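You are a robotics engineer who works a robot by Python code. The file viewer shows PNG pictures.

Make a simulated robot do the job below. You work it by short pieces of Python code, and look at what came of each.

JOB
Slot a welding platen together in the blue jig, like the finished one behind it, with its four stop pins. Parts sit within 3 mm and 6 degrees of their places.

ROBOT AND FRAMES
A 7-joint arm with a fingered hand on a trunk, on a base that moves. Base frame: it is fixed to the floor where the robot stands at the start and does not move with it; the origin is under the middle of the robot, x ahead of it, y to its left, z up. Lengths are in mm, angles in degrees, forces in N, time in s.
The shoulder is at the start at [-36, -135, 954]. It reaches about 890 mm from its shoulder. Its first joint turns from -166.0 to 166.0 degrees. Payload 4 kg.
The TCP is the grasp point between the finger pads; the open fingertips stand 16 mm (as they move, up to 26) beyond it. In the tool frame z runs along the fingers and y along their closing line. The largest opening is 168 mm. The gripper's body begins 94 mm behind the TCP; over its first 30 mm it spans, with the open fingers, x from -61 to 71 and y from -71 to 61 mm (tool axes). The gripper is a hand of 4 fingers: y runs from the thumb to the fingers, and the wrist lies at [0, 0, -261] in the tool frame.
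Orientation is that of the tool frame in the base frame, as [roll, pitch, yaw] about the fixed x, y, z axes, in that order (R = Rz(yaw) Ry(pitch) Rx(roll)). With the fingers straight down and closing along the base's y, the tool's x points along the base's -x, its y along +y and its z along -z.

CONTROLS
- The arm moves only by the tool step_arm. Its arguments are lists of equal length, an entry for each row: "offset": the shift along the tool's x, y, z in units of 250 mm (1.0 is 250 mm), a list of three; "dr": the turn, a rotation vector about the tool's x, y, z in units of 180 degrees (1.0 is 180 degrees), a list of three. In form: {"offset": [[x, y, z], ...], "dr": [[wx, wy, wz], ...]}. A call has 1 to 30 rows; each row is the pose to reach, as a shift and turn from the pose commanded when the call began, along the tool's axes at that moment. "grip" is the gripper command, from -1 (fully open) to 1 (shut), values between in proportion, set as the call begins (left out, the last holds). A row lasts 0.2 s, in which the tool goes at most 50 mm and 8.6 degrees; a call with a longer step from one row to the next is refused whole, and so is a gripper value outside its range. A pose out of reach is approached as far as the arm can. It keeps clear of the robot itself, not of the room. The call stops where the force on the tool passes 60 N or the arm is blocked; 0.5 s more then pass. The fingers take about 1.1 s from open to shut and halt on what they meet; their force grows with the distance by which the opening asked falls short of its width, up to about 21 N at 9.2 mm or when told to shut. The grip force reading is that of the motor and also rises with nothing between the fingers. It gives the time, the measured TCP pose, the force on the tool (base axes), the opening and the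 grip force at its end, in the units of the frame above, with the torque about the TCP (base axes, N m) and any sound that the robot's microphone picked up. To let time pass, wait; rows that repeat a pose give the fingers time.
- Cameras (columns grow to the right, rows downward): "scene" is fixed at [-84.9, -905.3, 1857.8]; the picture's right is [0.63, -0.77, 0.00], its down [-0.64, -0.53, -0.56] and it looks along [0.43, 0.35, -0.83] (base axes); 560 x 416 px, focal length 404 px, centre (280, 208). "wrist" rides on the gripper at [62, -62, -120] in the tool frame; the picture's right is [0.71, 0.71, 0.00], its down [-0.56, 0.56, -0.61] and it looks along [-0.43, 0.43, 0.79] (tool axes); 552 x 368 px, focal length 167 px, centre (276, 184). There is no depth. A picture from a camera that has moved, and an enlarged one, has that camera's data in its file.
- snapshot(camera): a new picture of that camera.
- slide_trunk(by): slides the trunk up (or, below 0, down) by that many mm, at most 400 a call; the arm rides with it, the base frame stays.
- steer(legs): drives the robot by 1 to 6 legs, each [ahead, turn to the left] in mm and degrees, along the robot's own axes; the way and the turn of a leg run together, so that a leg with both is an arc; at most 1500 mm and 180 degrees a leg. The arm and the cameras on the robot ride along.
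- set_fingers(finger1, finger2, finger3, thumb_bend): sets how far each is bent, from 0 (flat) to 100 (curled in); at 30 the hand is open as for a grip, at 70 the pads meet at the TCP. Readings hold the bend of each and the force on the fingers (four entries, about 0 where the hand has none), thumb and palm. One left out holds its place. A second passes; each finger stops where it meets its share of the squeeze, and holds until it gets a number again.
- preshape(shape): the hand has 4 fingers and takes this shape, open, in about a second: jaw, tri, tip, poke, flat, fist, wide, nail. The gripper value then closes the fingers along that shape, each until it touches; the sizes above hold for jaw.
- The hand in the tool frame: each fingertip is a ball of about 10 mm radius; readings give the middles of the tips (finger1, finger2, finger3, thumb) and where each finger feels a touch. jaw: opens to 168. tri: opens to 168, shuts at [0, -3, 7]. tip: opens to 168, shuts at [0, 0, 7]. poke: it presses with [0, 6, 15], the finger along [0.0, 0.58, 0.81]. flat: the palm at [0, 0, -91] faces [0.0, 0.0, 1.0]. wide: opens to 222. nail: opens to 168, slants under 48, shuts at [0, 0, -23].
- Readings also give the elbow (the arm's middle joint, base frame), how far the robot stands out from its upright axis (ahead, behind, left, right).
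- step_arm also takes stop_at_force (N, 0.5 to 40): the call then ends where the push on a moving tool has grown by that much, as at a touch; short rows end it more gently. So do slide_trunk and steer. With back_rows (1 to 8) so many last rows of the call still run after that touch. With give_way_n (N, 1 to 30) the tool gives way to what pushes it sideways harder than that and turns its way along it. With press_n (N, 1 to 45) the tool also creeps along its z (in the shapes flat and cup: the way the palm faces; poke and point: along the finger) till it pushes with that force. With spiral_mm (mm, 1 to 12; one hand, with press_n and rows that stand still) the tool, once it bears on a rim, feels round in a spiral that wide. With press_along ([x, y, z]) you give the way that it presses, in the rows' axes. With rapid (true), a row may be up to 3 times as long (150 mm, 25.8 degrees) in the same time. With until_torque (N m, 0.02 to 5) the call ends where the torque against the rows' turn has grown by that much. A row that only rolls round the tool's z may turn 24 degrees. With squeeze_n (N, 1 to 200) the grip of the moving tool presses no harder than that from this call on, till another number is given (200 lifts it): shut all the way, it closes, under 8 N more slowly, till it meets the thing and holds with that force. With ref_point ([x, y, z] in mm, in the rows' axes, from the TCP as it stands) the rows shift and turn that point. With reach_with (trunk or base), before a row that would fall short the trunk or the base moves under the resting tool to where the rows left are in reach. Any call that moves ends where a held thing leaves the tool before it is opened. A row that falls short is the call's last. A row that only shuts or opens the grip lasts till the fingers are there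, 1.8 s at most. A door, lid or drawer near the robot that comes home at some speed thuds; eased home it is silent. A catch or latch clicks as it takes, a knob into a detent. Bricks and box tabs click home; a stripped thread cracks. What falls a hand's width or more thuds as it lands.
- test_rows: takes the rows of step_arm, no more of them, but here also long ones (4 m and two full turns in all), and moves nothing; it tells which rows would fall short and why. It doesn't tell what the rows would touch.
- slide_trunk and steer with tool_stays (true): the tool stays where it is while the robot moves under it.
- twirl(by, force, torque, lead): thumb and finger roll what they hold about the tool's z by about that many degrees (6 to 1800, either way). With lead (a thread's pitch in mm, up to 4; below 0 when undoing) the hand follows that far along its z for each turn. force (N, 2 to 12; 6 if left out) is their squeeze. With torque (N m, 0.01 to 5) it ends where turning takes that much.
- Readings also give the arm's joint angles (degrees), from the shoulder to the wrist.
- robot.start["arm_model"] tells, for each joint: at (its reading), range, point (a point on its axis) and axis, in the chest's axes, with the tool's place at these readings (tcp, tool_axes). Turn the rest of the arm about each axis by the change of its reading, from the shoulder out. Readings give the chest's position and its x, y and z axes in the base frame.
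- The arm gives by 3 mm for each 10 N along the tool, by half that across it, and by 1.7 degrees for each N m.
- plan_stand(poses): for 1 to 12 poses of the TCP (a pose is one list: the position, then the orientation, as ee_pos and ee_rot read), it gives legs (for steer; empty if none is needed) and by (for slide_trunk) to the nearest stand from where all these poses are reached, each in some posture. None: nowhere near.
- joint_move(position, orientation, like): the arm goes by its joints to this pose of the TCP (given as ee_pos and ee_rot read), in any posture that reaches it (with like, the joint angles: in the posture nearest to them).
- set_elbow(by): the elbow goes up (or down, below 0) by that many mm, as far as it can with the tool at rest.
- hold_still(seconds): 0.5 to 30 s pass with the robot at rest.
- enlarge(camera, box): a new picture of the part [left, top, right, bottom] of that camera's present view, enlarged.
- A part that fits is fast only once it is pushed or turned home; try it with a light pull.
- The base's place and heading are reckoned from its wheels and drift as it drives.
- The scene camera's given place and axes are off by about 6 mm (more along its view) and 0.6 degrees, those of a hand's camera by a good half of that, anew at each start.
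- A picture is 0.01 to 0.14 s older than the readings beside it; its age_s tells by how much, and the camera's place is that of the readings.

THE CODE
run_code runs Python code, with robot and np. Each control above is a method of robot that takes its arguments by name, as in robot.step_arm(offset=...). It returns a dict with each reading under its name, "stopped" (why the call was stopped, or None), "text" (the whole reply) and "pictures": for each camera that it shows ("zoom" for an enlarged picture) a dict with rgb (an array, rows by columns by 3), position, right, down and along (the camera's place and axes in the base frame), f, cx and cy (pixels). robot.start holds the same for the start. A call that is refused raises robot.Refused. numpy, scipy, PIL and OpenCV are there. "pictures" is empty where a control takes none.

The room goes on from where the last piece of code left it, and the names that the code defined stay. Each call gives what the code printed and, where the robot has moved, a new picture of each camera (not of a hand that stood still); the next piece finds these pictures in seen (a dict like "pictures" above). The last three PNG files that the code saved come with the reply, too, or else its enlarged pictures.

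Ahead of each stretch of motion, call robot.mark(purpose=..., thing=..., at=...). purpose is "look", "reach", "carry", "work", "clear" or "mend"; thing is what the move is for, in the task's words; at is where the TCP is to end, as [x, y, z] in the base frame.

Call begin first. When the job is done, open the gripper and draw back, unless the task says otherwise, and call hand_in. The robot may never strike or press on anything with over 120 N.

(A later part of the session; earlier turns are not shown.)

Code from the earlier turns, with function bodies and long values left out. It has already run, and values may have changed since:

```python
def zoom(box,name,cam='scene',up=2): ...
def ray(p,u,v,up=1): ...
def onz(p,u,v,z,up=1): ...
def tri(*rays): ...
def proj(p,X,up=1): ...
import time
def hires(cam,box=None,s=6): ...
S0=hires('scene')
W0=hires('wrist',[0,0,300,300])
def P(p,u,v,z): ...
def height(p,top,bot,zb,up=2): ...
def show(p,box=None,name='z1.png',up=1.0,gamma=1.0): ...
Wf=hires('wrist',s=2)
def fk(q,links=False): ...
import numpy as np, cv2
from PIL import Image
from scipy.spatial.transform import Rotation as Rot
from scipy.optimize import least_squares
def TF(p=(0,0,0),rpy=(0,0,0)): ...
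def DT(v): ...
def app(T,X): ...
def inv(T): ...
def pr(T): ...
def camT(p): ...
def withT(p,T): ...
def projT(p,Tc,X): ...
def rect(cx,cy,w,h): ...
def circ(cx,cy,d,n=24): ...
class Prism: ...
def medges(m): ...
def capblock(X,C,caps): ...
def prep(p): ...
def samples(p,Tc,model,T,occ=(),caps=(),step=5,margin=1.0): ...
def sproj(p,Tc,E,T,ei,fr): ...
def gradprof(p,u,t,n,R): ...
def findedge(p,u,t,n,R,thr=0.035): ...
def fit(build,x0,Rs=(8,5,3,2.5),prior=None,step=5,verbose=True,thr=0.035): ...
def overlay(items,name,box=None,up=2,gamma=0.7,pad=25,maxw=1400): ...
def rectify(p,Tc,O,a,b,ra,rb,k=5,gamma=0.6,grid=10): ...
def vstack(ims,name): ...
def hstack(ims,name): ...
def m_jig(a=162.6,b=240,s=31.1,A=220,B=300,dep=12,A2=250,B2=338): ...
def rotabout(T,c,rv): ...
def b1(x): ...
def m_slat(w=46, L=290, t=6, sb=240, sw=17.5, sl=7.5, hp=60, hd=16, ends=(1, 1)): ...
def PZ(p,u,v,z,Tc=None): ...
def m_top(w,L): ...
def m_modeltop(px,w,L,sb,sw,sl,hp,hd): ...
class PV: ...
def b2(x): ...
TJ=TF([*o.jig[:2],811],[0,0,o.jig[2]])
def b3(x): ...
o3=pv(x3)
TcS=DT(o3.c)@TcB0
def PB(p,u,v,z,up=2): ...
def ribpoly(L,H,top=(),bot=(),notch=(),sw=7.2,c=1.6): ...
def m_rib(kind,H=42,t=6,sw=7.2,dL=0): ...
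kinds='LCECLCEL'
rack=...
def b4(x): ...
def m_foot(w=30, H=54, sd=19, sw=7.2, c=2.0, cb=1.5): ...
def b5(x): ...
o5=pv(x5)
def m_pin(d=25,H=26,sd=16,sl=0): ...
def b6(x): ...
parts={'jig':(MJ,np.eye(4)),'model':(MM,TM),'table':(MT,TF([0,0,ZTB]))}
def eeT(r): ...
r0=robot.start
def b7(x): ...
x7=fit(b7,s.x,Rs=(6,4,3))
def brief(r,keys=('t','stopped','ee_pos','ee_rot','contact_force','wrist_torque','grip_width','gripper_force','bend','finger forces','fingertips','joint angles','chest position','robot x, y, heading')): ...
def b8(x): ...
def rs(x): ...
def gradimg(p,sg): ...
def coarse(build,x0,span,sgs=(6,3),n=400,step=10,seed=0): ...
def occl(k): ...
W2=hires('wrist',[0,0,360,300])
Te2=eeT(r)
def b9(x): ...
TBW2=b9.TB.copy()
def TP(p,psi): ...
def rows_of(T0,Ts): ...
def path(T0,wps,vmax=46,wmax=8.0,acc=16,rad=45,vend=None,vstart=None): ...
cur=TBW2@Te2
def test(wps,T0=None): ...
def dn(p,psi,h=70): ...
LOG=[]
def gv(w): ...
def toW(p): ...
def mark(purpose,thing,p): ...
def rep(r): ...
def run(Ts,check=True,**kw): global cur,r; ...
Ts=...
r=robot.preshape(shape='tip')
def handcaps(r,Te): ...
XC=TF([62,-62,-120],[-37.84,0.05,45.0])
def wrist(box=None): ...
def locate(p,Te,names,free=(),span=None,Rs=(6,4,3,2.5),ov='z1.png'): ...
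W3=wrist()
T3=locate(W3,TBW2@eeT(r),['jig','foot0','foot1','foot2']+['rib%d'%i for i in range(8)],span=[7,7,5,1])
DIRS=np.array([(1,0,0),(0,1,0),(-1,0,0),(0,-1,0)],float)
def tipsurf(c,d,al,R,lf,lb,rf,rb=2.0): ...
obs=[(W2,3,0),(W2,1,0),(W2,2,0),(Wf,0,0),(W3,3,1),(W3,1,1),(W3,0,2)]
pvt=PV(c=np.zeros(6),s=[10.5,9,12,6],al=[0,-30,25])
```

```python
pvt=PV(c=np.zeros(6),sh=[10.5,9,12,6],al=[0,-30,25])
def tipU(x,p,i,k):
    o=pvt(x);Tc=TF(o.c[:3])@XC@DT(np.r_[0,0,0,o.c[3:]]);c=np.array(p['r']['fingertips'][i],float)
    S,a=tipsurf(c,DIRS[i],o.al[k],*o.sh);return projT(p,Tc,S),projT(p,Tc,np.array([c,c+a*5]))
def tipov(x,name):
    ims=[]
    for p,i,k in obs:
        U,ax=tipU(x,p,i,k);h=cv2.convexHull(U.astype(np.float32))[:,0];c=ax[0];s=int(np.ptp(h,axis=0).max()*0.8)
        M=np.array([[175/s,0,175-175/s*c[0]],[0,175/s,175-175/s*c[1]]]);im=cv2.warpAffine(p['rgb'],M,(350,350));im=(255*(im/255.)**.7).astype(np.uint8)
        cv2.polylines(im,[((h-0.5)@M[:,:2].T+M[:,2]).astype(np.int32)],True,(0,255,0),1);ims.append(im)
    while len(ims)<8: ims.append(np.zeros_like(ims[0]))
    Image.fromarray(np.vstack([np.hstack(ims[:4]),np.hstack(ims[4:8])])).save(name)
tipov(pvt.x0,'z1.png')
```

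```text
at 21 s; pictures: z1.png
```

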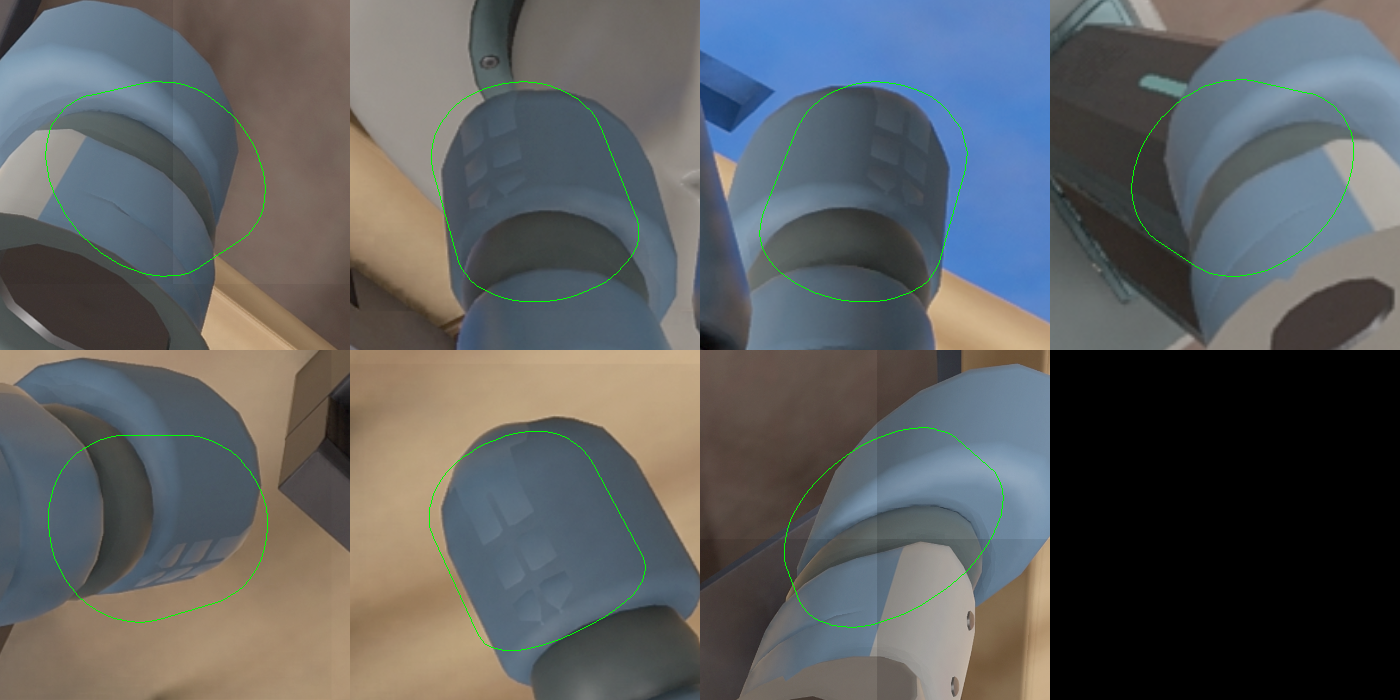

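```python
pvt=PV(c=np.zeros(6),sh=[12,10,11,7],off=4,al=[5,-28,30])
def tipU(x,p,i,k):
    o=pvt(x);Tc=TF(o.c[:3])@XC@DT(np.r_[0,0,0,o.c[3:]]);c=np.array(p['r']['fingertips'][i],float);a=np.radians(o.al[k])
    c=c+o.off*(DIRS[i]*np.cos(a)-np.array([0,0,1])*np.sin(a))
    S,a=tipsurf(c,DIRS[i],o.al[k],*o.sh);return projT(p,Tc,S),projT(p,Tc,np.array([c,c+a*5]))
def tipassoc(x,R):
    A=[]
    for p,i,k in obs:
        U,ax=tipU(x,p,i,k);a=ax[1]-ax[0];a0=np.arctan2(a[1],a[0]);an=a0+np.radians(np.arange(-100,101,5));n=np.c_[np.cos(an),np.sin(an)]
        u=U[(U@n.T).argmax(0)];sc=p['f']/1000;s=np.arange(-R*sc,R*sc,0.5)
        Q=(u[:,None]+n[:,None]*s[None,:,None]-0.5).astype(np.float32);c=cv2.remap(prep(p),Q[...,0],Q[...,1],cv2.INTER_LINEAR)
        bl=c[...,2]-c[...,0];g=np.abs(bl[:,4:]-bl[:,:-4])+0.3*np.abs(c[:,4:]-c[:,:-4]).mean(2);j=g.argmax(1)
        A.append((n,((u+n*s[j+2][:,None])*n).sum(1),sc))
    return A
xt=pvt.x0.copy()
for R in(45,30,18,10,6):
    A=tipassoc(xt,R)
    def rt(x):
        rr=np.concatenate([((tipU(x,*ob)[0]@n.T).max(0)-d)/sc for ob,(n,d,sc) in zip(obs,A)]);c=max(1.5,R/5)
        return np.r_[np.sign(rr)*c*np.sqrt(np.log1p((rr/c)**2))/2,x[:3]/3*2,x[3:6]/0.3*2,(x-pvt.x0)[6:]*0.1]
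    s=least_squares(rt,xt);xt=s.x
pvt.show(xt,np.sqrt(np.diag(np.linalg.inv(s.jac.T@s.jac)))*2);print(np.median(np.abs(s.fun))*2);tipov(xt,'z1.png')
```

```text
c [-3.38  1.45  0.24  0.07  0.51 -0.23] ('+-', [0.56, 0.47, 0.65, 0.11, 0.13, 0.09])
sh [12.32 10.89 18.34 11.34] ('+-', [0.1, 0.83, 1.04, 1.27])
off [4.33] ('+-', [0.6])
al [ 15.61 -27.48  43.8 ] ('+-', [0.44, 1.61, 0.46])
1.0697135535287632
at 21 s; pictures: z1.png
```

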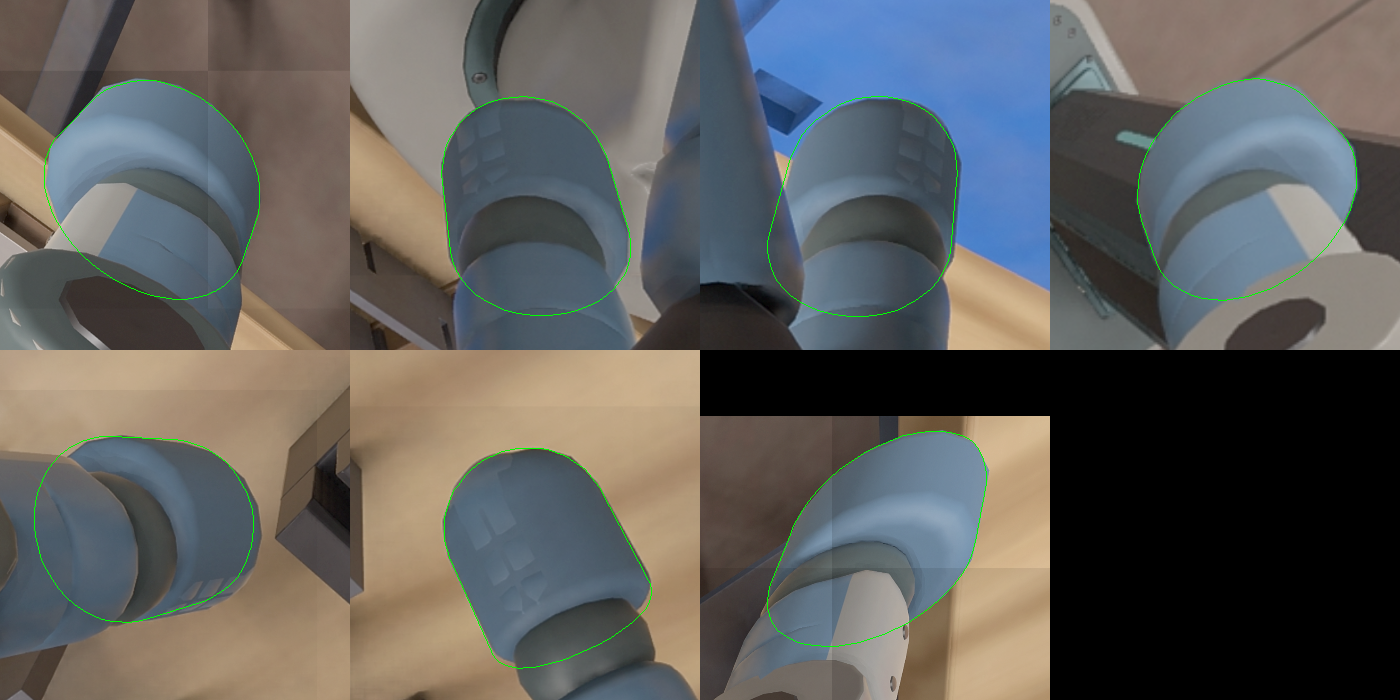

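```python
XC0=XC.copy()
Tc2=TBW2@camT(W2);Tc3=T3@XC0;Tc_0=DT(x7)@inv(TJ)@camT(W0)
VIEWS=[(Tc2,Te2,camT(W2)),(Tc3,eeT(r),camT(W3))]
def Xof(c): return TF(c[:3])@XC0@DT(np.r_[0,0,0,c[3:6]])
def perr(A,B): D=inv(A)@B;return np.r_[D[:3,3],np.degrees(Rot.from_matrix(D[:3,:3]).as_rotvec())]
def viewres(X,TB,V):
    out=[]
    for Tc,Te,Tg in V:
        Tm=Te@DT(perr(Te,Tg@inv(XC0))/2)
        e=perr(TB@Tm,Tc@inv(X));out.append(np.r_[e[:3]/1.0,e[3:]/0.15])
    return np.concatenate(out)
b0=pr(TBW2)[[0,1,2,5]]
def rj(y):
    x=y[4:];TB=TF(y[:3],[0,0,y[3]]);X=Xof(x[:6])
    e=perr(TP([0,0,0],180)@TF(),TF(rpy=[0,0,0])@TF(rpy=[0,0,0]))*0
    z0=(Tc_0@inv(X))[:3,2]
    return np.r_[rt(x)*0.4,viewres(X,TB,VIEWS),np.degrees(z0[:2])/0.2,x[:3]/3,x[3:6]/0.3]
XC=XC0
s=least_squares(rj,np.r_[b0,xt]);y=s.x;sd=np.sqrt(np.diag(np.linalg.inv(s.jac.T@s.jac)))
print(y[:4],sd[:4]);pvt.show(y[4:],sd[4:]);print(s.fun[-20:])
print('tool now',pr(Tc3@inv(Xof(y[4:10]))),'reading',pr(TF(y[:3],[0,0,y[3]])@eeT(r)))
def rj2(y): return np.r_[viewres(Xof(y[4:]),TF(y[:3],[0,0,y[3]]),VIEWS),np.degrees((Tc_0@inv(Xof(y[4:])))[:2,2])/0.2,y[4:7]/3,y[7:]/0.3]
s2=least_squares(rj2,y[:10]);print('views only',s2.x,s2.fun,pr(Tc3@inv(Xof(s2.x[4:10]))))
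```

```text
[-522.83  449.21 -818.94   10.11] [0.92 0.86 0.92 0.08]
c [-3.2   1.54  0.36 -0.04  0.46 -0.26] ('+-', [0.47, 0.43, 0.6, 0.07, 0.07, 0.06])
sh [12.3  10.53 18.56 11.23] ('+-', [0.11, 0.99, 1.24, 1.55])
off [4.21] ('+-', [0.57])
al [ 15.64 -27.34  43.73] ('+-', [0.54, 1.82, 0.57])
[ 0.34  0.3   0.12 -0.63 -0.75  0.98 -0.35  0.29 -0.11  0.24  1.03 -1.89  0.48  0.28 -1.07  0.51  0.12 -0.14  1.52 -0.87]
tool now [  -4.56  558.01   91.65 -180.      0.31   98.49] reading [ -5.81 558.08  92.36 180.     0.4   98.21]
views only [-524.19  446.47 -819.33   10.29   -2.15    3.72    0.02   -0.07    0.36   -0.14] [ 0.12  0.35  0.12 -0.5  -0.62  1.17 -0.36  0.07 -0.12  0.38  1.16 -1.7   0.4   0.17 -0.72  1.24  0.01 -0.24  1.21 -0.47] [  -6.48  556.86   91.27 -179.97    0.29   98.65]
at 21 s; pictures: none, as the robot has not moved
```

```python
XC=Xof(y[4:10]);TBW2=TF(y[:3],[0,0,y[3]]);XTIP=y[4:].copy()
W0['r']=W2['r']
pv=PV(cs=np.zeros(6),c0=np.zeros(6),c2=np.zeros(6),c3=np.zeros(6),rib=[-107.6,359.8,30.6,45],rd=[43.7,5.9,7.0,0],sl=[-99.95,-359.9,3.85,77],sd=[47.9,289.7,7.4,19,7.5,16.7],mod=o3.mod,f=o5.f,fd=[29.9,55,19.1,7,1.9],zt=-17,jd=[31.6,219.7,299.7,14,249.5,341])
def mkparts(o):
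    Pn={};MR={k:m_rib(k,*o.rd) for k in'LCE'};w,L,t,sw,sl_,hd=o.sd;MS=m_slat(w,L,t,240,sw,sl_,60,hd);MF=m_foot(*o.fd,2)
    Pn['jig']=(m_jig(162,240,*o.jd),np.eye(4));Pn['model']=(m_modeltop(54,w,L,240,sw,sl_,60,hd),TF(o.mod))
    for i,k in enumerate(kinds): Pn['rib%d'%i]=(MR[k],TF([o.rib[0]+o.rib[3]*i,o.rib[1],o.rib[2]],[0,0,90]))
    for i in range(4):
        Pn['foot%d'%i]=(MF,TF([*o.f[3*i:3*i+2],o.zt+o.fd[1]],[0,0,o.f[3*i+2]]));Pn['slat%d'%i]=(MS,TF([o.sl[0]+o.sl[3]*i,o.sl[1],o.sl[2]]))
    return Pn
ribs=['rib%d'%i for i in range(8)];feet=['foot%d'%i for i in range(4)];slats=['slat%d'%i for i in range(4)]
def bA(x):
    o=pv(x);Pn=mkparts(o);it=[]
    for p,Tc,names in[(S0,DT(o.cs)@TcS,['jig','model']+ribs+feet+slats),(W0,Tc_0@DT(o.c0),['jig','model','rib0','rib1']),(W2,Tc2@DT(o.c2),['jig']+slats),(W3,Tc3@DT(o.c3),['jig']+feet[:3]+ribs[:7])]:
        caps=handcaps(p['r'],Tc@inv(XC)) if p is not S0 else []
        for k in names: it.append((p,Tc,*Pn[k],[Pn[q] for q in Pn if q!=k and q[:3]==k[:3] and k[:3] in('rib','foo')]+([(rack,TF([-1.4,-2.2,2]))] if k[:3]=='rib' else []),caps))
    return it
t0=time.time()
xA=fit(bA,pv.x0,Rs=(3,2.5),prior=lambda x:(x-pv.x0)*0.3,step=7);pv.show(xA,fit.sd);print(time.time()-t0)
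oA=pv(xA)
```

```text
fit: [(905, 907, 0.18), (948, 975, 0.14), (246, 247, 0.12), (171, 172, 0.1), (239, 246, 0.33), (169, 173, 0.06), (243, 245, 0.1), (170, 172, 0.08), (242, 243, 0.4), (244, 249, 0.11), (108, 108, 0.2), (100, 100, 0.23), (102, 102, 0.24), (102, 102, 0.31), (537, 539, 0.17), (522, 522, 0.12), (511, 512, 0.1), (497, 497, 0.11), (497, 567, 0.37), (531, 576, 0.53), (168, 168, 0.27), (46, 46, 0.26), (491, 515, 0.27), (262, 263, 0.1)]
cs [ 0.09  0.02 -0.07 -0.01  0.02 -0.01] ('+-', [0.2, 0.19, 0.45, 0.03, 0.03, 0.01])
c0 [-0.73  0.14 -0.19  0.04  0.06 -0.01] ('+-', [0.41, 0.5, 0.3, 0.04, 0.03, 0.02])
c2 [-0.06  0.46  0.13  0.04  0.    0.02] ('+-', [0.35, 0.5, 0.43, 0.05, 0.03, 0.02])
c3 [ 0.   -0.    0.56 -0.03 -0.03 -0.01] ('+-', [0.27, 0.19, 0.21, 0.03, 0.02, 0.01])
rib [-107.45  360.05   30.29   44.98] ('+-', [0.08, 0.2, 0.14, 0.02])
rd [43.61  5.87  7.03 -0.37] ('+-', [0.11, 0.03, 0.13, 0.19])
sl [ -99.83 -359.85    3.82   76.96] ('+-', [0.23, 0.18, 0.51, 0.04])
sd [ 47.93 289.64   7.47  18.9    7.53  16.63] ('+-', [0.06, 0.14, 0.08, 0.21, 0.1, 0.07])
mod [406.16 103.44  64.21] ('+-', [0.25, 0.14, 0.23])
f [ -5.09 563.29   9.02  10.98 623.78 -13.61 152.9  599.73  66.96 289.86 486.02  43.33] ('+-', [0.13, 0.26, 0.17, 0.14, 0.29, 0.15, 0.23, 0.28, 0.27, 0.41, 0.47, 0.83])
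fd [29.72 54.53 19.55  6.88  1.97] ('+-', [0.06, 0.27, 0.13, 0.08, 0.06])
zt [-16.04] ('+-', [0.37])
jd [ 31.38 219.45 299.64  13.81 249.63 340.76] ('+-', [0.09, 0.14, 0.16, 0.08, 0.15, 0.27])
22.787343740463257
at 21 s; pictures: none, as the robot has not moved
```

```python
Pn=mkparts(oA);parts.update(Pn);TcS=DT(oA.cs)@TcS;MF=Pn['foot0'][0];MS=Pn['slat0'][0];MR={k:Pn['rib%d'%kinds.index(k)][0] for k in'LCE'}
parts['rack']=(rack,TF([-1.4,-2.2,2]))
Tc3=Tc3@DT(oA.c3);Tc2=Tc2@DT(oA.c2);VIEWS=[(Tc2,Te2,camT(W2)),(Tc3,eeT(r),camT(W3))]
cur=Tc3@inv(XC);print(pr(cur))
f=pr(parts['foot0'][1]);G=TP([f[0],f[1],35],f[5]+90)
mark('reach','foot',G)
run(path(cur,[TP([f[0],f[1],68],f[5]+90),G],vmax=25,acc=8,rad=12))
def eye(names,free=(),span=None,box=None,ov='z1.png',guess=None):
    global Wl,Teye
    Wl=wrist(box);Teye=locate(Wl,TBW2@eeT(r) if guess is None else guess,names,free,span,ov=ov)
    VIEWS.append((Teye@XC,eeT(r),camT(Wl)));print('  eye-reading',(pr(Teye)-pr(TBW2@eeT(r))+180)%360-180,'eye-aim',(pr(Teye)-pr(cur)+180)%360-180);return Teye
eye(['jig']+feet[:3]+ribs[:7],span=[3,3,3,.5])
```

```text
[  -4.28  557.72   91.25 -179.99    0.35   98.48]
t 22.5 stop: None | tcpB [  -4.2   563.85   34.26 -179.9    -0.2    98.61] | F [ 0.   1.  -0.2] Tq [-0.01, -0.01, 0.0] | w 51.5 gf 0.1 [0.1, 0.0, 0.0, 0.1, 0.6, 0.1]
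   tips [[123.7, 0.0, -12.2], [0.0, 34.7, 5.3], [-123.4, 0.2, -12.0], [-0.6, -34.9, 6.4]] bend [5.0, 58.0, 5.0, 58.0] q [-57.0, 3.3, 21.8, 110.3, -0.3, 47.8, 44.5] chest z 1049.5
  coarse [np.float64(4.07), np.float64(4.07), np.float64(4.07), np.float64(4.07), np.float64(4.07)]
  fit: [(416, 434, 0.4), (650, 662, 0.5), (67, 67, 0.31), (1011, 1044, 0.27), (178, 178, 0.38), (78, 82, 0.1), (320, 331, 0.41), (75, 78, 0.48), (24, 45, 1.21)]
  tool by eye [  -4.12  564.11   34.42 -179.94   -0.16   98.4 ] sd [0.02 0.02 0.03 0.   0.02 0.01]
  eye-reading [ 0.08  0.26  0.16 -0.04  0.04 -0.21] eye-aim [ 0.97  0.82 -0.58  0.06 -0.16 -0.62]
at 22 s; pictures: scene, wrist, z1.png
```

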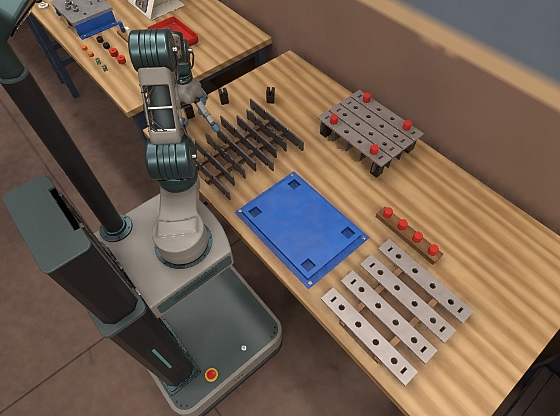

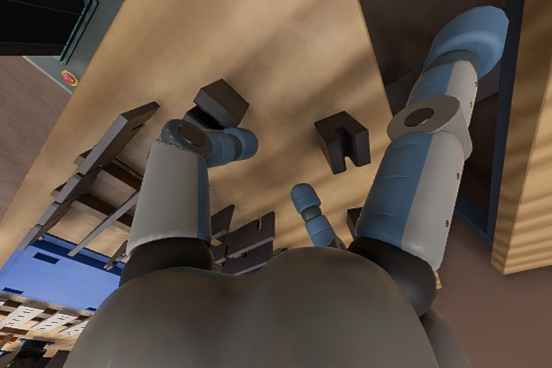

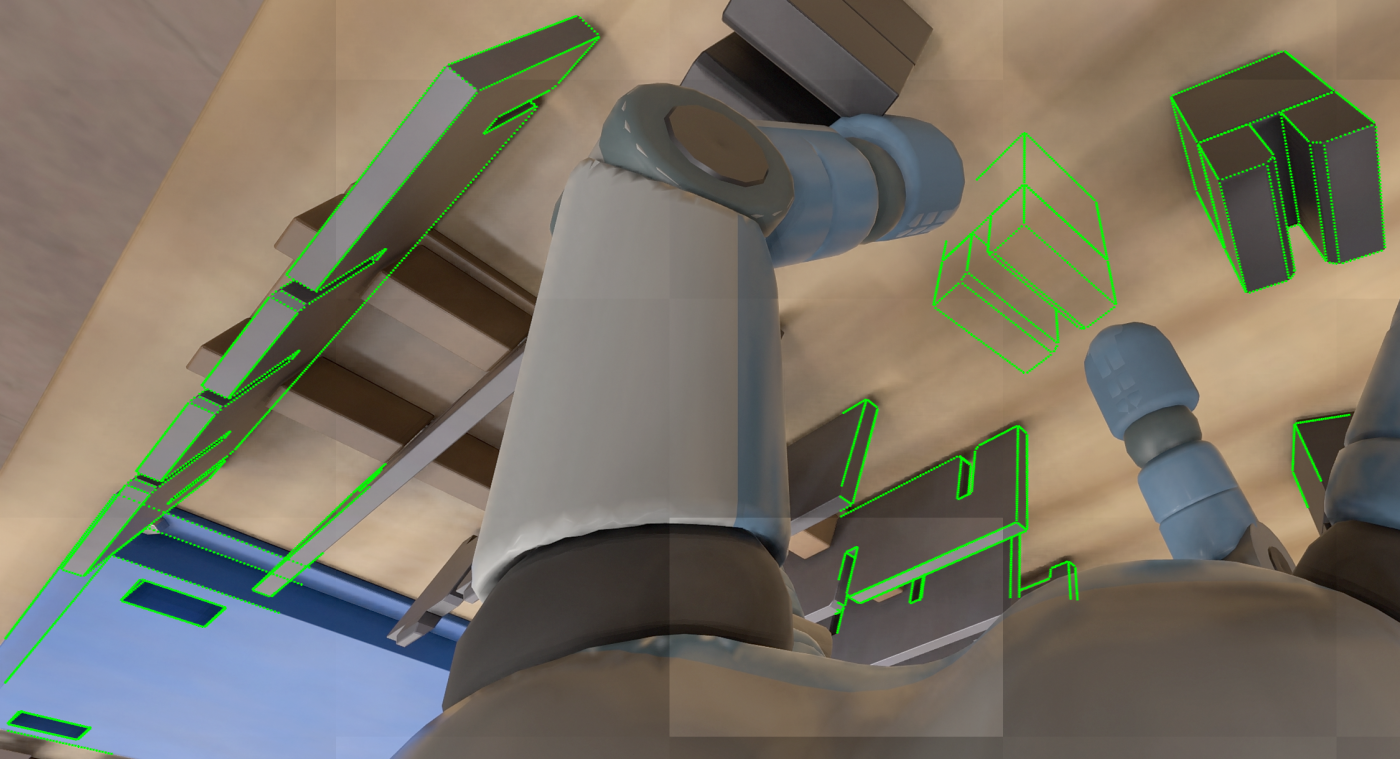

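```python
print(r['text'])
show(Wl,[900,350,2400,1500],'z1.png',0.9,0.7)
Sx=hires('scene',[150,60,260,170]);show(Sx,None,'z2.png',1.8,0.7)
```

```text
t: 22.5
ee_pos: [530.7, 21.8, 853.2]
ee_rot: [-179.9, -0.2, 88.5]
contact_force: [0.2, 1.0, -0.2]
wrist_torque: [-0.01, -0.01, 0.0]
grip_width: 51.5
gripper_force: 0.1
shape: tip
bend: [5.0, 58.0, 5.0, 58.0]
finger forces: [0.1, 0.0, 0.0, 0.1, 0.6, 0.1]
fingertips: [[123.7, 0.0, -12.2], [0.0, 34.7, 5.3], [-123.4, 0.2, -12.0], [-0.6, -34.9, 6.4]]
touch: [-, -, -, [-3.6, -50.5, -2.6]]
joint angles: [-57.0, 3.3, 21.8, 110.3, -0.3, 47.8, 44.5]
elbow: [355.3, -141.3, 1279.7]
joints allow a turn about the tool's z of: [140.0, -230.0]
trunk travel left (down, up): [-533.0, 57.0]
robot x, y, heading: [85.6, -336.0, -10.8]
stands out: [449.0, 261.0, 573.0, 267.0]
chest position: [86.1, -336.9, 1049.5]
chest axes: [[0.982, -0.1891, 0.0], [0.1891, 0.982, -0.0002], [0.0001, 0.0002, 1.0]]
stops so far: 2
at 22 s; pictures: z1.png, z2.png
```

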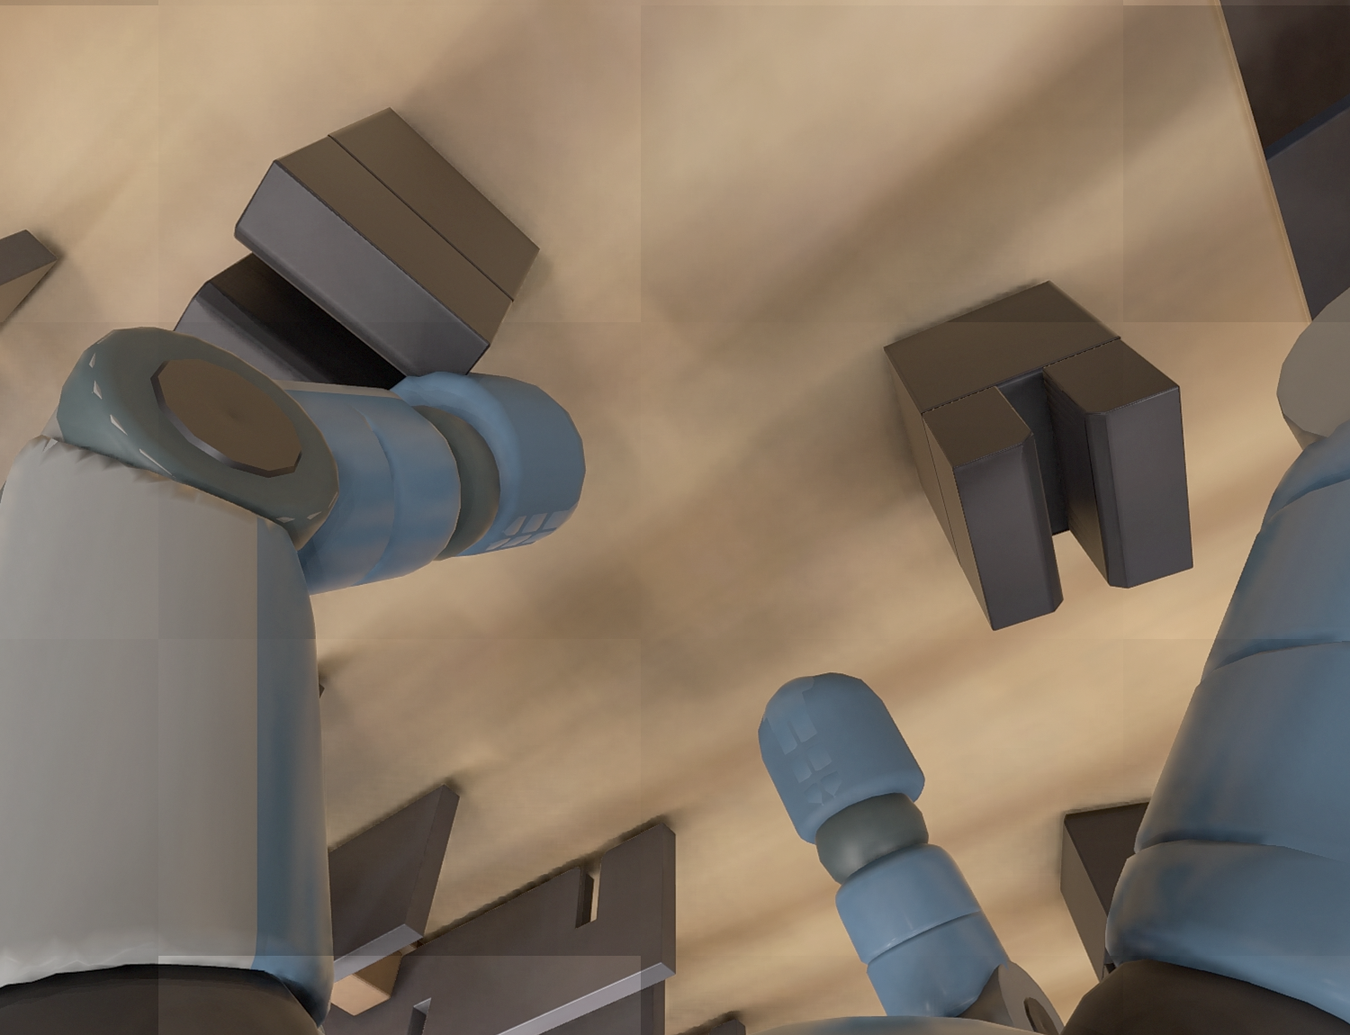

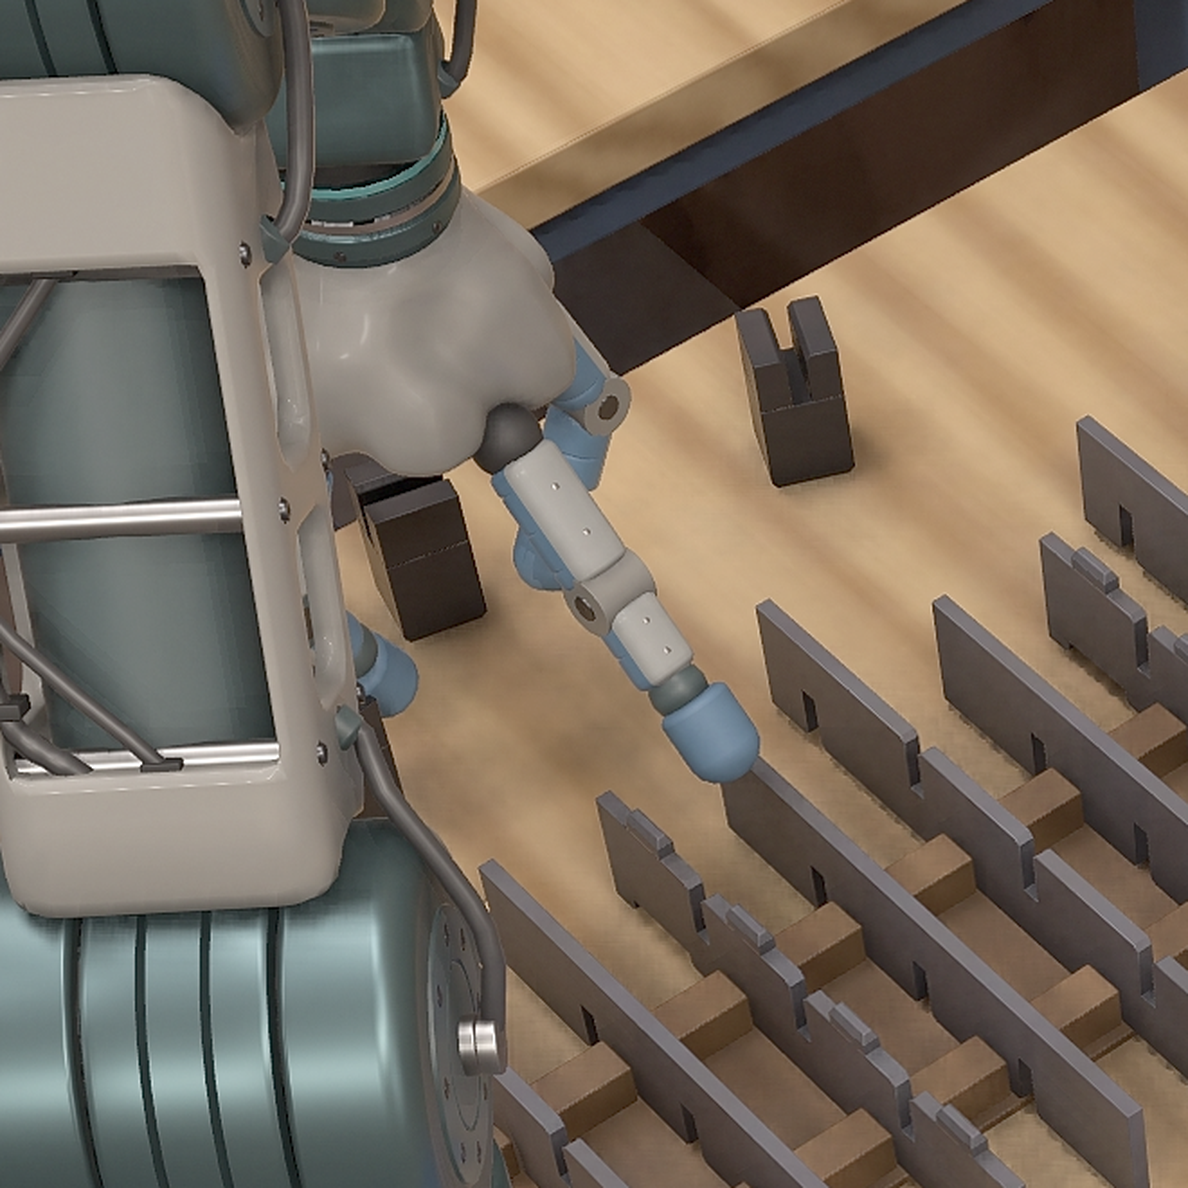

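```python
c0=Tc3@inv(XC);Tz=path(c0,[TP([f[0],f[1],68],f[5]+90),G],vmax=25,acc=8,rad=12)
for T in Tz: print(pr(T))
rw=rows_of(c0,Tz);print(np.array(rw['offset'])*250,np.array(rw['dr'])*180)
Tc=Teye@XC;pw=withT(Wl,Tc)
print([onz(pw,900+u/.9,350+v/.9,38.5) for u,v in[(275,162),(487,343),(237,232),(208,283)]])
```

```text
[  -4.55  559.57   83.53 -180.      0.23   98.66]
[  -4.95  562.3    70.15 -180.      0.04   98.96]
[ -5.09 563.29  53.22 180.     0.    99.02]
[ -5.09 563.29  41.25 180.     0.    99.02]
[ -5.09 563.29  35.   180.     0.    99.02]
[[ 1.92  0.01  7.7 ]
 [ 4.76  0.02 21.06]
 [ 5.87  0.02 37.99]
 [ 5.94  0.03 49.96]
 [ 5.98  0.03 56.21]] [[-0.    0.12 -0.18]
 [-0.01  0.31 -0.48]
 [-0.01  0.35 -0.54]
 [-0.01  0.35 -0.54]
 [-0.01  0.35 -0.54]]
[array([-85.91, 567.43,  38.5 ]), array([-57.27, 572.75,  38.5 ]), array([-83.89, 558.01,  38.5 ]), array([-82.4, 550.5,  38.5])]
at 22 s; pictures: none, as the robot has not moved
```

```python
def fitpart(k,pics,T0,dof=(0,1,5),span=None,Rs=(6,4,3,2.5),ov='z2.png',occ=None,pri=0.05,up=2):
    """pics: list of (picture, camera pose, caps)"""
    m=parts[k][0];oc=occl(k) if occ is None else occ
    def b(x):
        v=np.zeros(6);v[list(dof)]=x;b.T=T0@DT(v);return [(p,Tc,m,b.T,oc,caps) for p,Tc,caps in pics]
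    x=np.zeros(len(dof))
    if span is not None: x=coarse(b,x,span,sgs=(8,4),n=300,step=6)
    x=fit(b,x,Rs=Rs,prior=lambda x:x*pri,step=4);it=b(x)
    if ov: hstack([overlay([i],None,up=up,maxw=1400//len(it)) for i in it if len(samples(*i)[0])],ov)
    print('  ',k,pr(b.T),'sd',fit.sd);return b.T.copy()
caps=handcaps(r,Teye)
Tf=fitpart('foot0',[(Wl,Tc,caps)],TF([-69,555.5,38.5],[0,0,10]),span=[4,4,5])
Tf6=fitpart('foot0',[(Wl,Tc,caps)],Tf,dof=range(6),ov='z1.png')
Sx=hires('scene',[150,60,490,400])
overlay([(Sx,TcS,*parts[k],occl(k),[]) for k in ['jig']+ribs+feet[1:]+slats+['pin%d'%i for i in range(4)]],'z3.png')
```

```text
coarse [np.float64(5.7), np.float64(5.7), np.float64(5.7), np.float64(5.7), np.float64(5.7)]
  fit: [(309, 310, 0.74)]
   foot0 [-68.76 555.58  38.5    0.     0.    10.49] sd [0.03 0.03 0.14]
  fit: [(308, 308, 0.62)]
   foot0 [-68.73 555.75  39.02   0.1    0.09  10.45] sd [0.05 0.11 0.26 0.11 0.13 0.14]
at 22 s; pictures: z2.png, z1.png, z3.png
```

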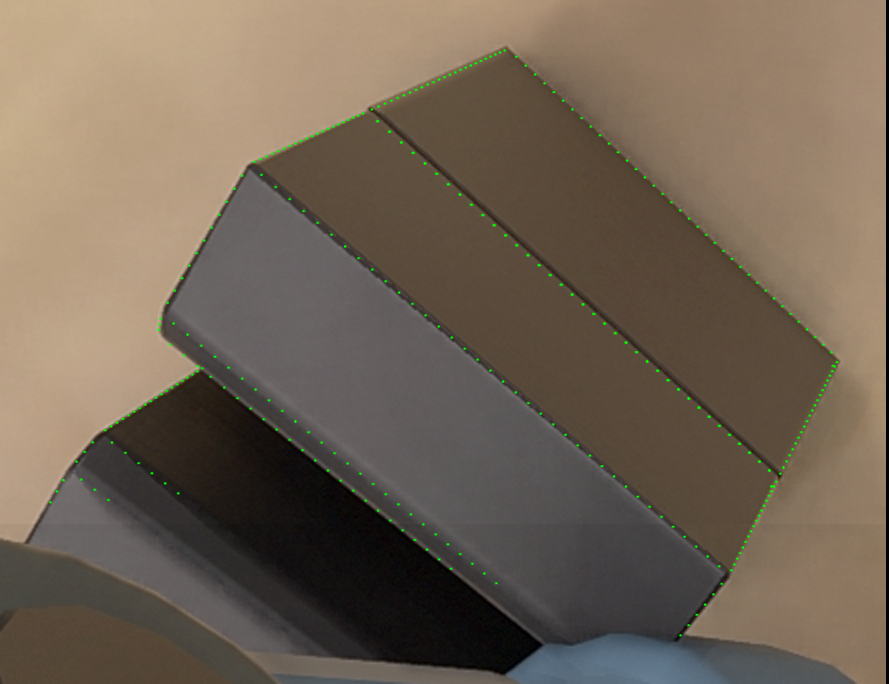

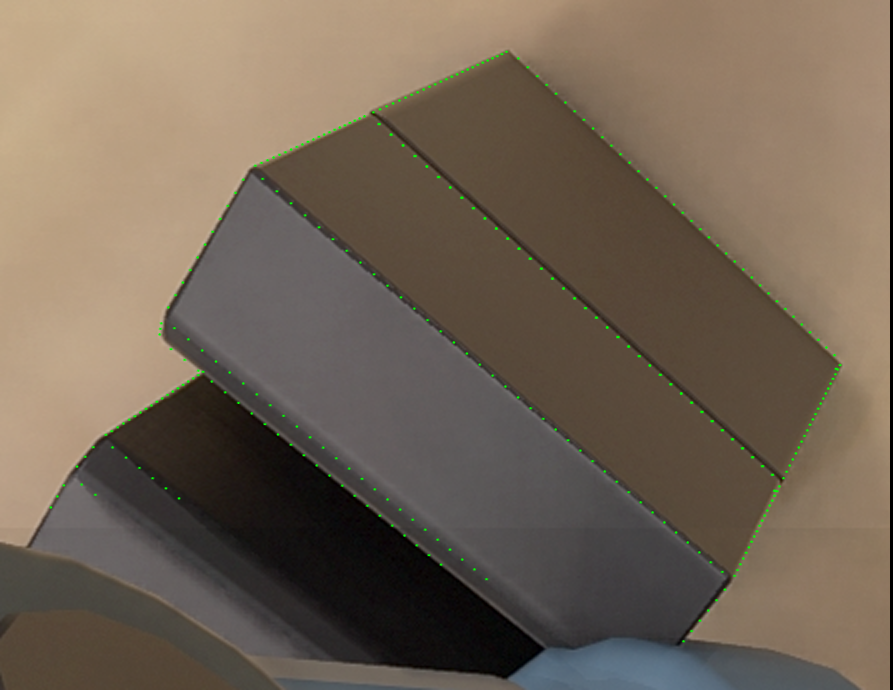

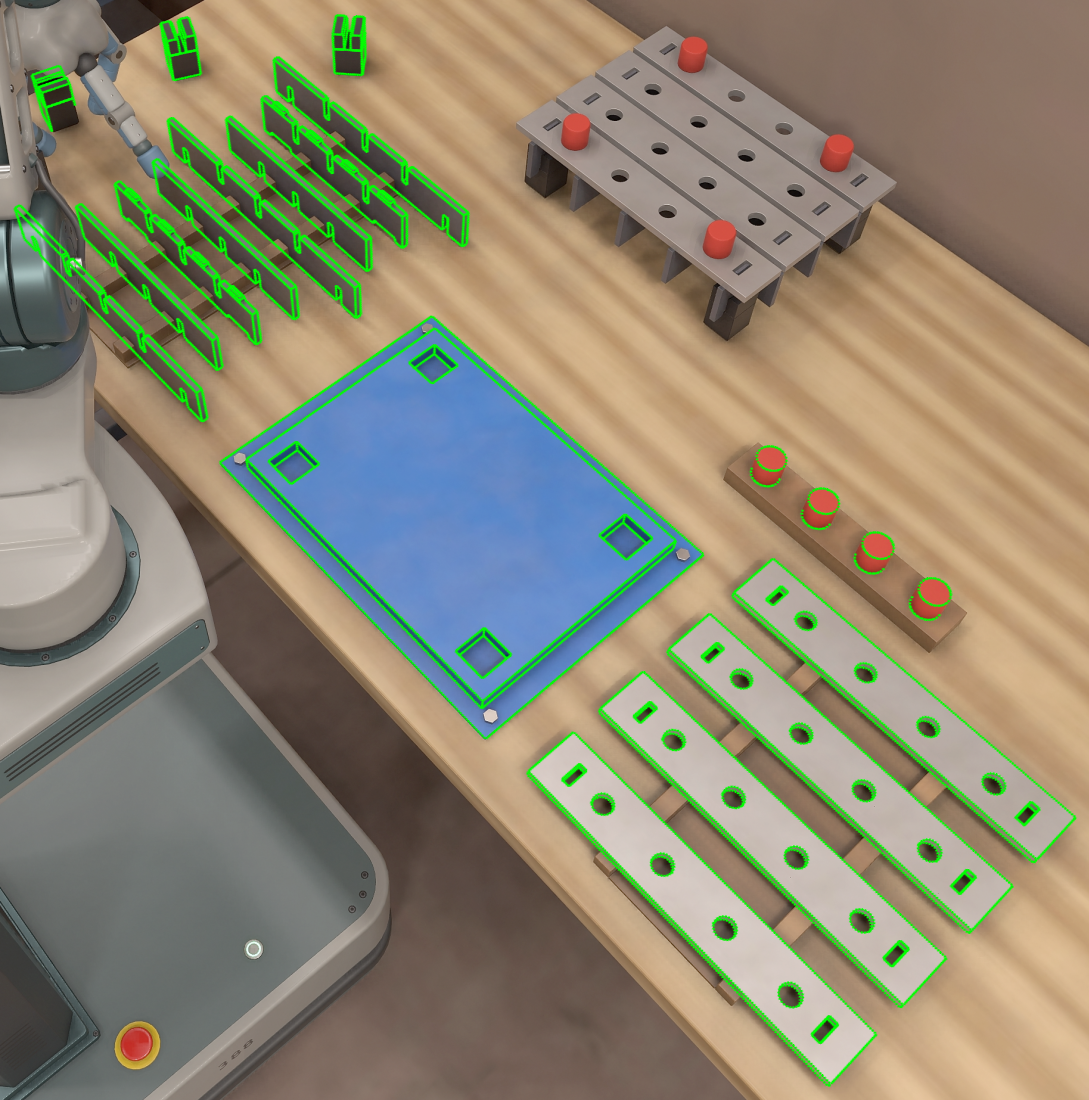

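```python
parts['foot0']=(MF,Tf);cur=Teye.copy();f=pr(Tf)
H=TP([f[0],f[1],68],f[5]+90)
mark('mend','foot',H)
run(path(cur,[TP([-1,564.5,76],99),TP([f[0]+6,f[1]+1,78],f[5]+90),H],vmax=22,acc=7,rad=18))
eye(['jig']+feet[:3]+ribs[:7],span=[3,3,3,.5])
```

```text
t 24.4 stop: None | tcpB [-69.42 555.87  67.46 180.     0.   101.01] | F [-0.1 -0.  -0.3] Tq [0.02, -0.01, -0.01] | w 51.5 gf 0.2 [0.0, 0.1, 0.1, 0.0, 0.0, 0.1]
   tips [[123.7, 0.0, -12.2], [0.0, 34.7, 5.3], [-123.4, 0.2, -12.0], [-0.6, -34.9, 6.4]] bend [5.0, 58.0, 5.0, 58.0] q [-62.7, 3.6, 9.7, 119.4, 0.2, 50.9, 47.2] chest z 1046.7
  coarse [np.float64(4.57), np.float64(4.57), np.float64(4.57), np.float64(4.57), np.float64(4.57)]
  fit: [(380, 383, 0.35), (494, 494, 0.34), (463, 463, 0.56), (22, 22, 0.68), (35, 35, 0.52), (13, 13, 0.12), (154, 171, 0.43), (220, 230, 0.37), (395, 398, 0.47), (69, 93, 0.78), (14, 50, 0.71)]
  tool by eye [-67.93 554.83  68.52 179.88   0.06 100.83] sd [0.02 0.04 0.06 0.01 0.03 0.01]
  eye-reading [ 1.48 -1.05  1.06 -0.12  0.06 -0.19] eye-aim [ 0.83 -0.75  0.52 -0.12  0.06  0.33]
at 24 s; pictures: scene, wrist, z1.png
```

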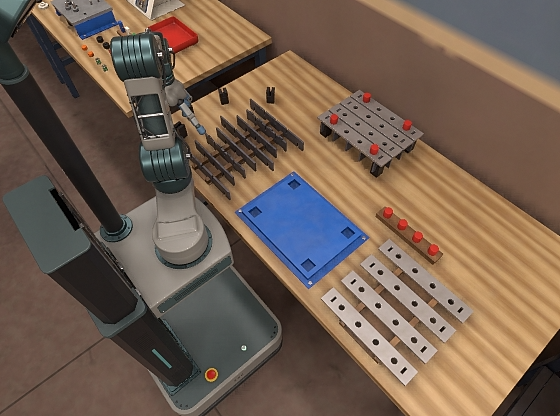

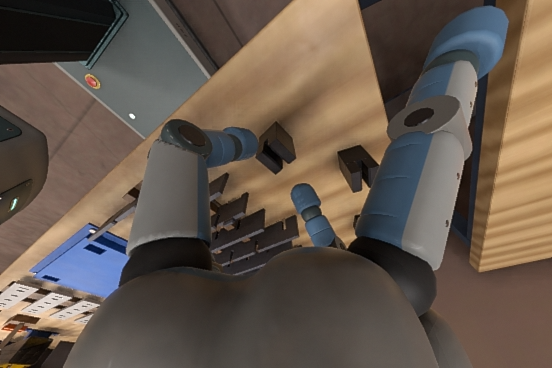

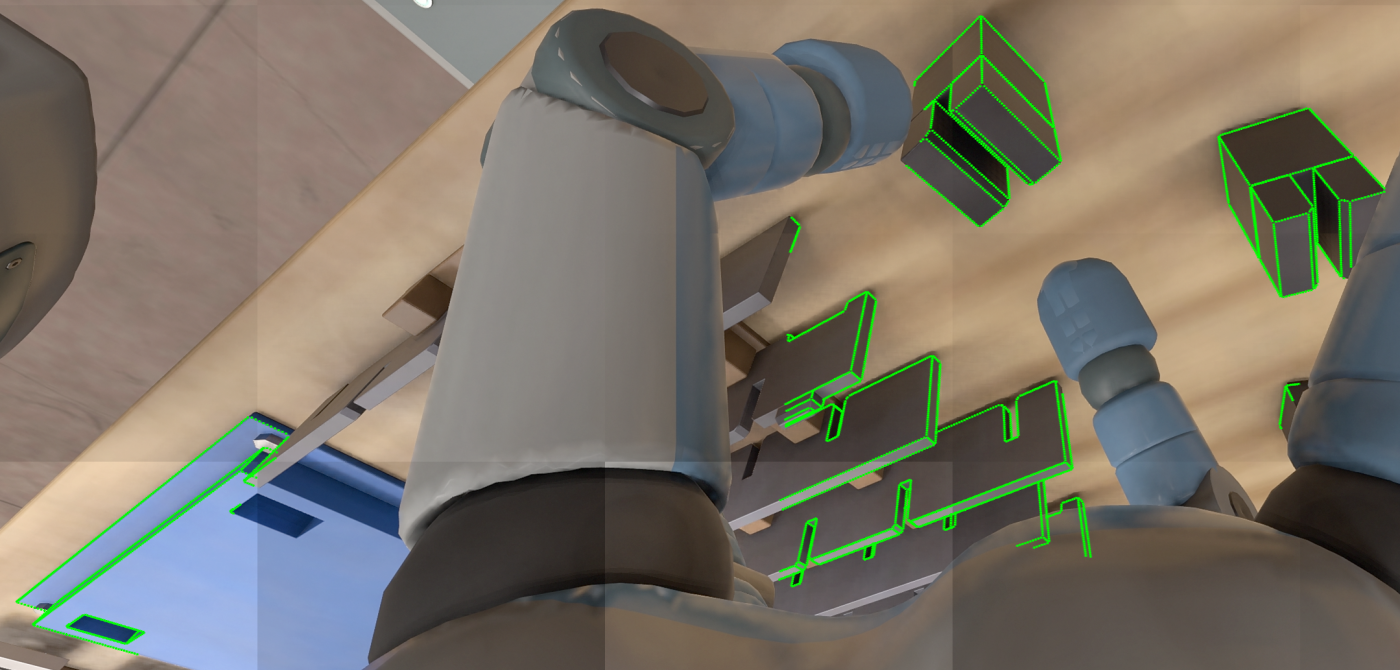

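```python
cur=Teye.copy();G=TP([f[0],f[1],35],f[5]+90)
mark('reach','foot',G)
run(path(cur,[G],vmax=16,acc=6))
eye(['jig']+feet[1:3]+ribs[:7],span=[3,3,3,.5],ov=None)
Tf=fitpart('foot0',[(Wl,Teye@XC,handcaps(r,Teye))],parts['foot0'][1],span=[2,2,2])
print('foot in tool',pr(inv(Teye)@Tf))
```

```text
t 25.5 stop: None | tcpB [-70.6  557.39  34.06 180.     0.2  100.51] | F [0.8 0.  0.2] Tq [0.01, 0.01, 0.04] | w 51.5 gf 0.1 [0.0, 0.0, 0.0, 0.0, 0.1, 0.0]
   tips [[123.7, 0.0, -12.2], [0.0, 34.7, 5.3], [-123.4, 0.2, -12.0], [-0.6, -34.9, 6.4]] bend [5.0, 58.0, 5.0, 58.0] q [-62.8, 3.4, 14.6, 121.0, 0.2, 44.5, 48.0] chest z 1046.7
  coarse [np.float64(4.78), np.float64(4.78), np.float64(4.78), np.float64(4.78), np.float64(4.78)]
  fit: [(375, 381, 0.39), (243, 251, 0.5), (63, 63, 0.19), (130, 146, 0.48), (211, 213, 0.45), (127, 159, 0.27)]
  tool by eye [-68.9  557.11  34.23 179.93   0.2  100.37] sd [0.03 0.08 0.12 0.01 0.05 0.02]
  eye-reading [ 1.7  -0.28  0.17 -0.07  0.   -0.15] eye-aim [-0.14  1.54 -0.77 -0.07  0.2  -0.12]
  coarse [np.float64(5.2), np.float64(5.2), np.float64(5.2), np.float64(5.2), np.float64(5.19)]
  fit: [(633, 634, 0.44)]
   foot0 [-69.09 555.55  38.5    0.     0.    10.39] sd [0.03 0.02 0.1 ]
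foot in tool [  -1.52   -0.46   -4.27 -179.8    -0.07   89.97]
at 26 s; pictures: scene, wrist, z2.png
```

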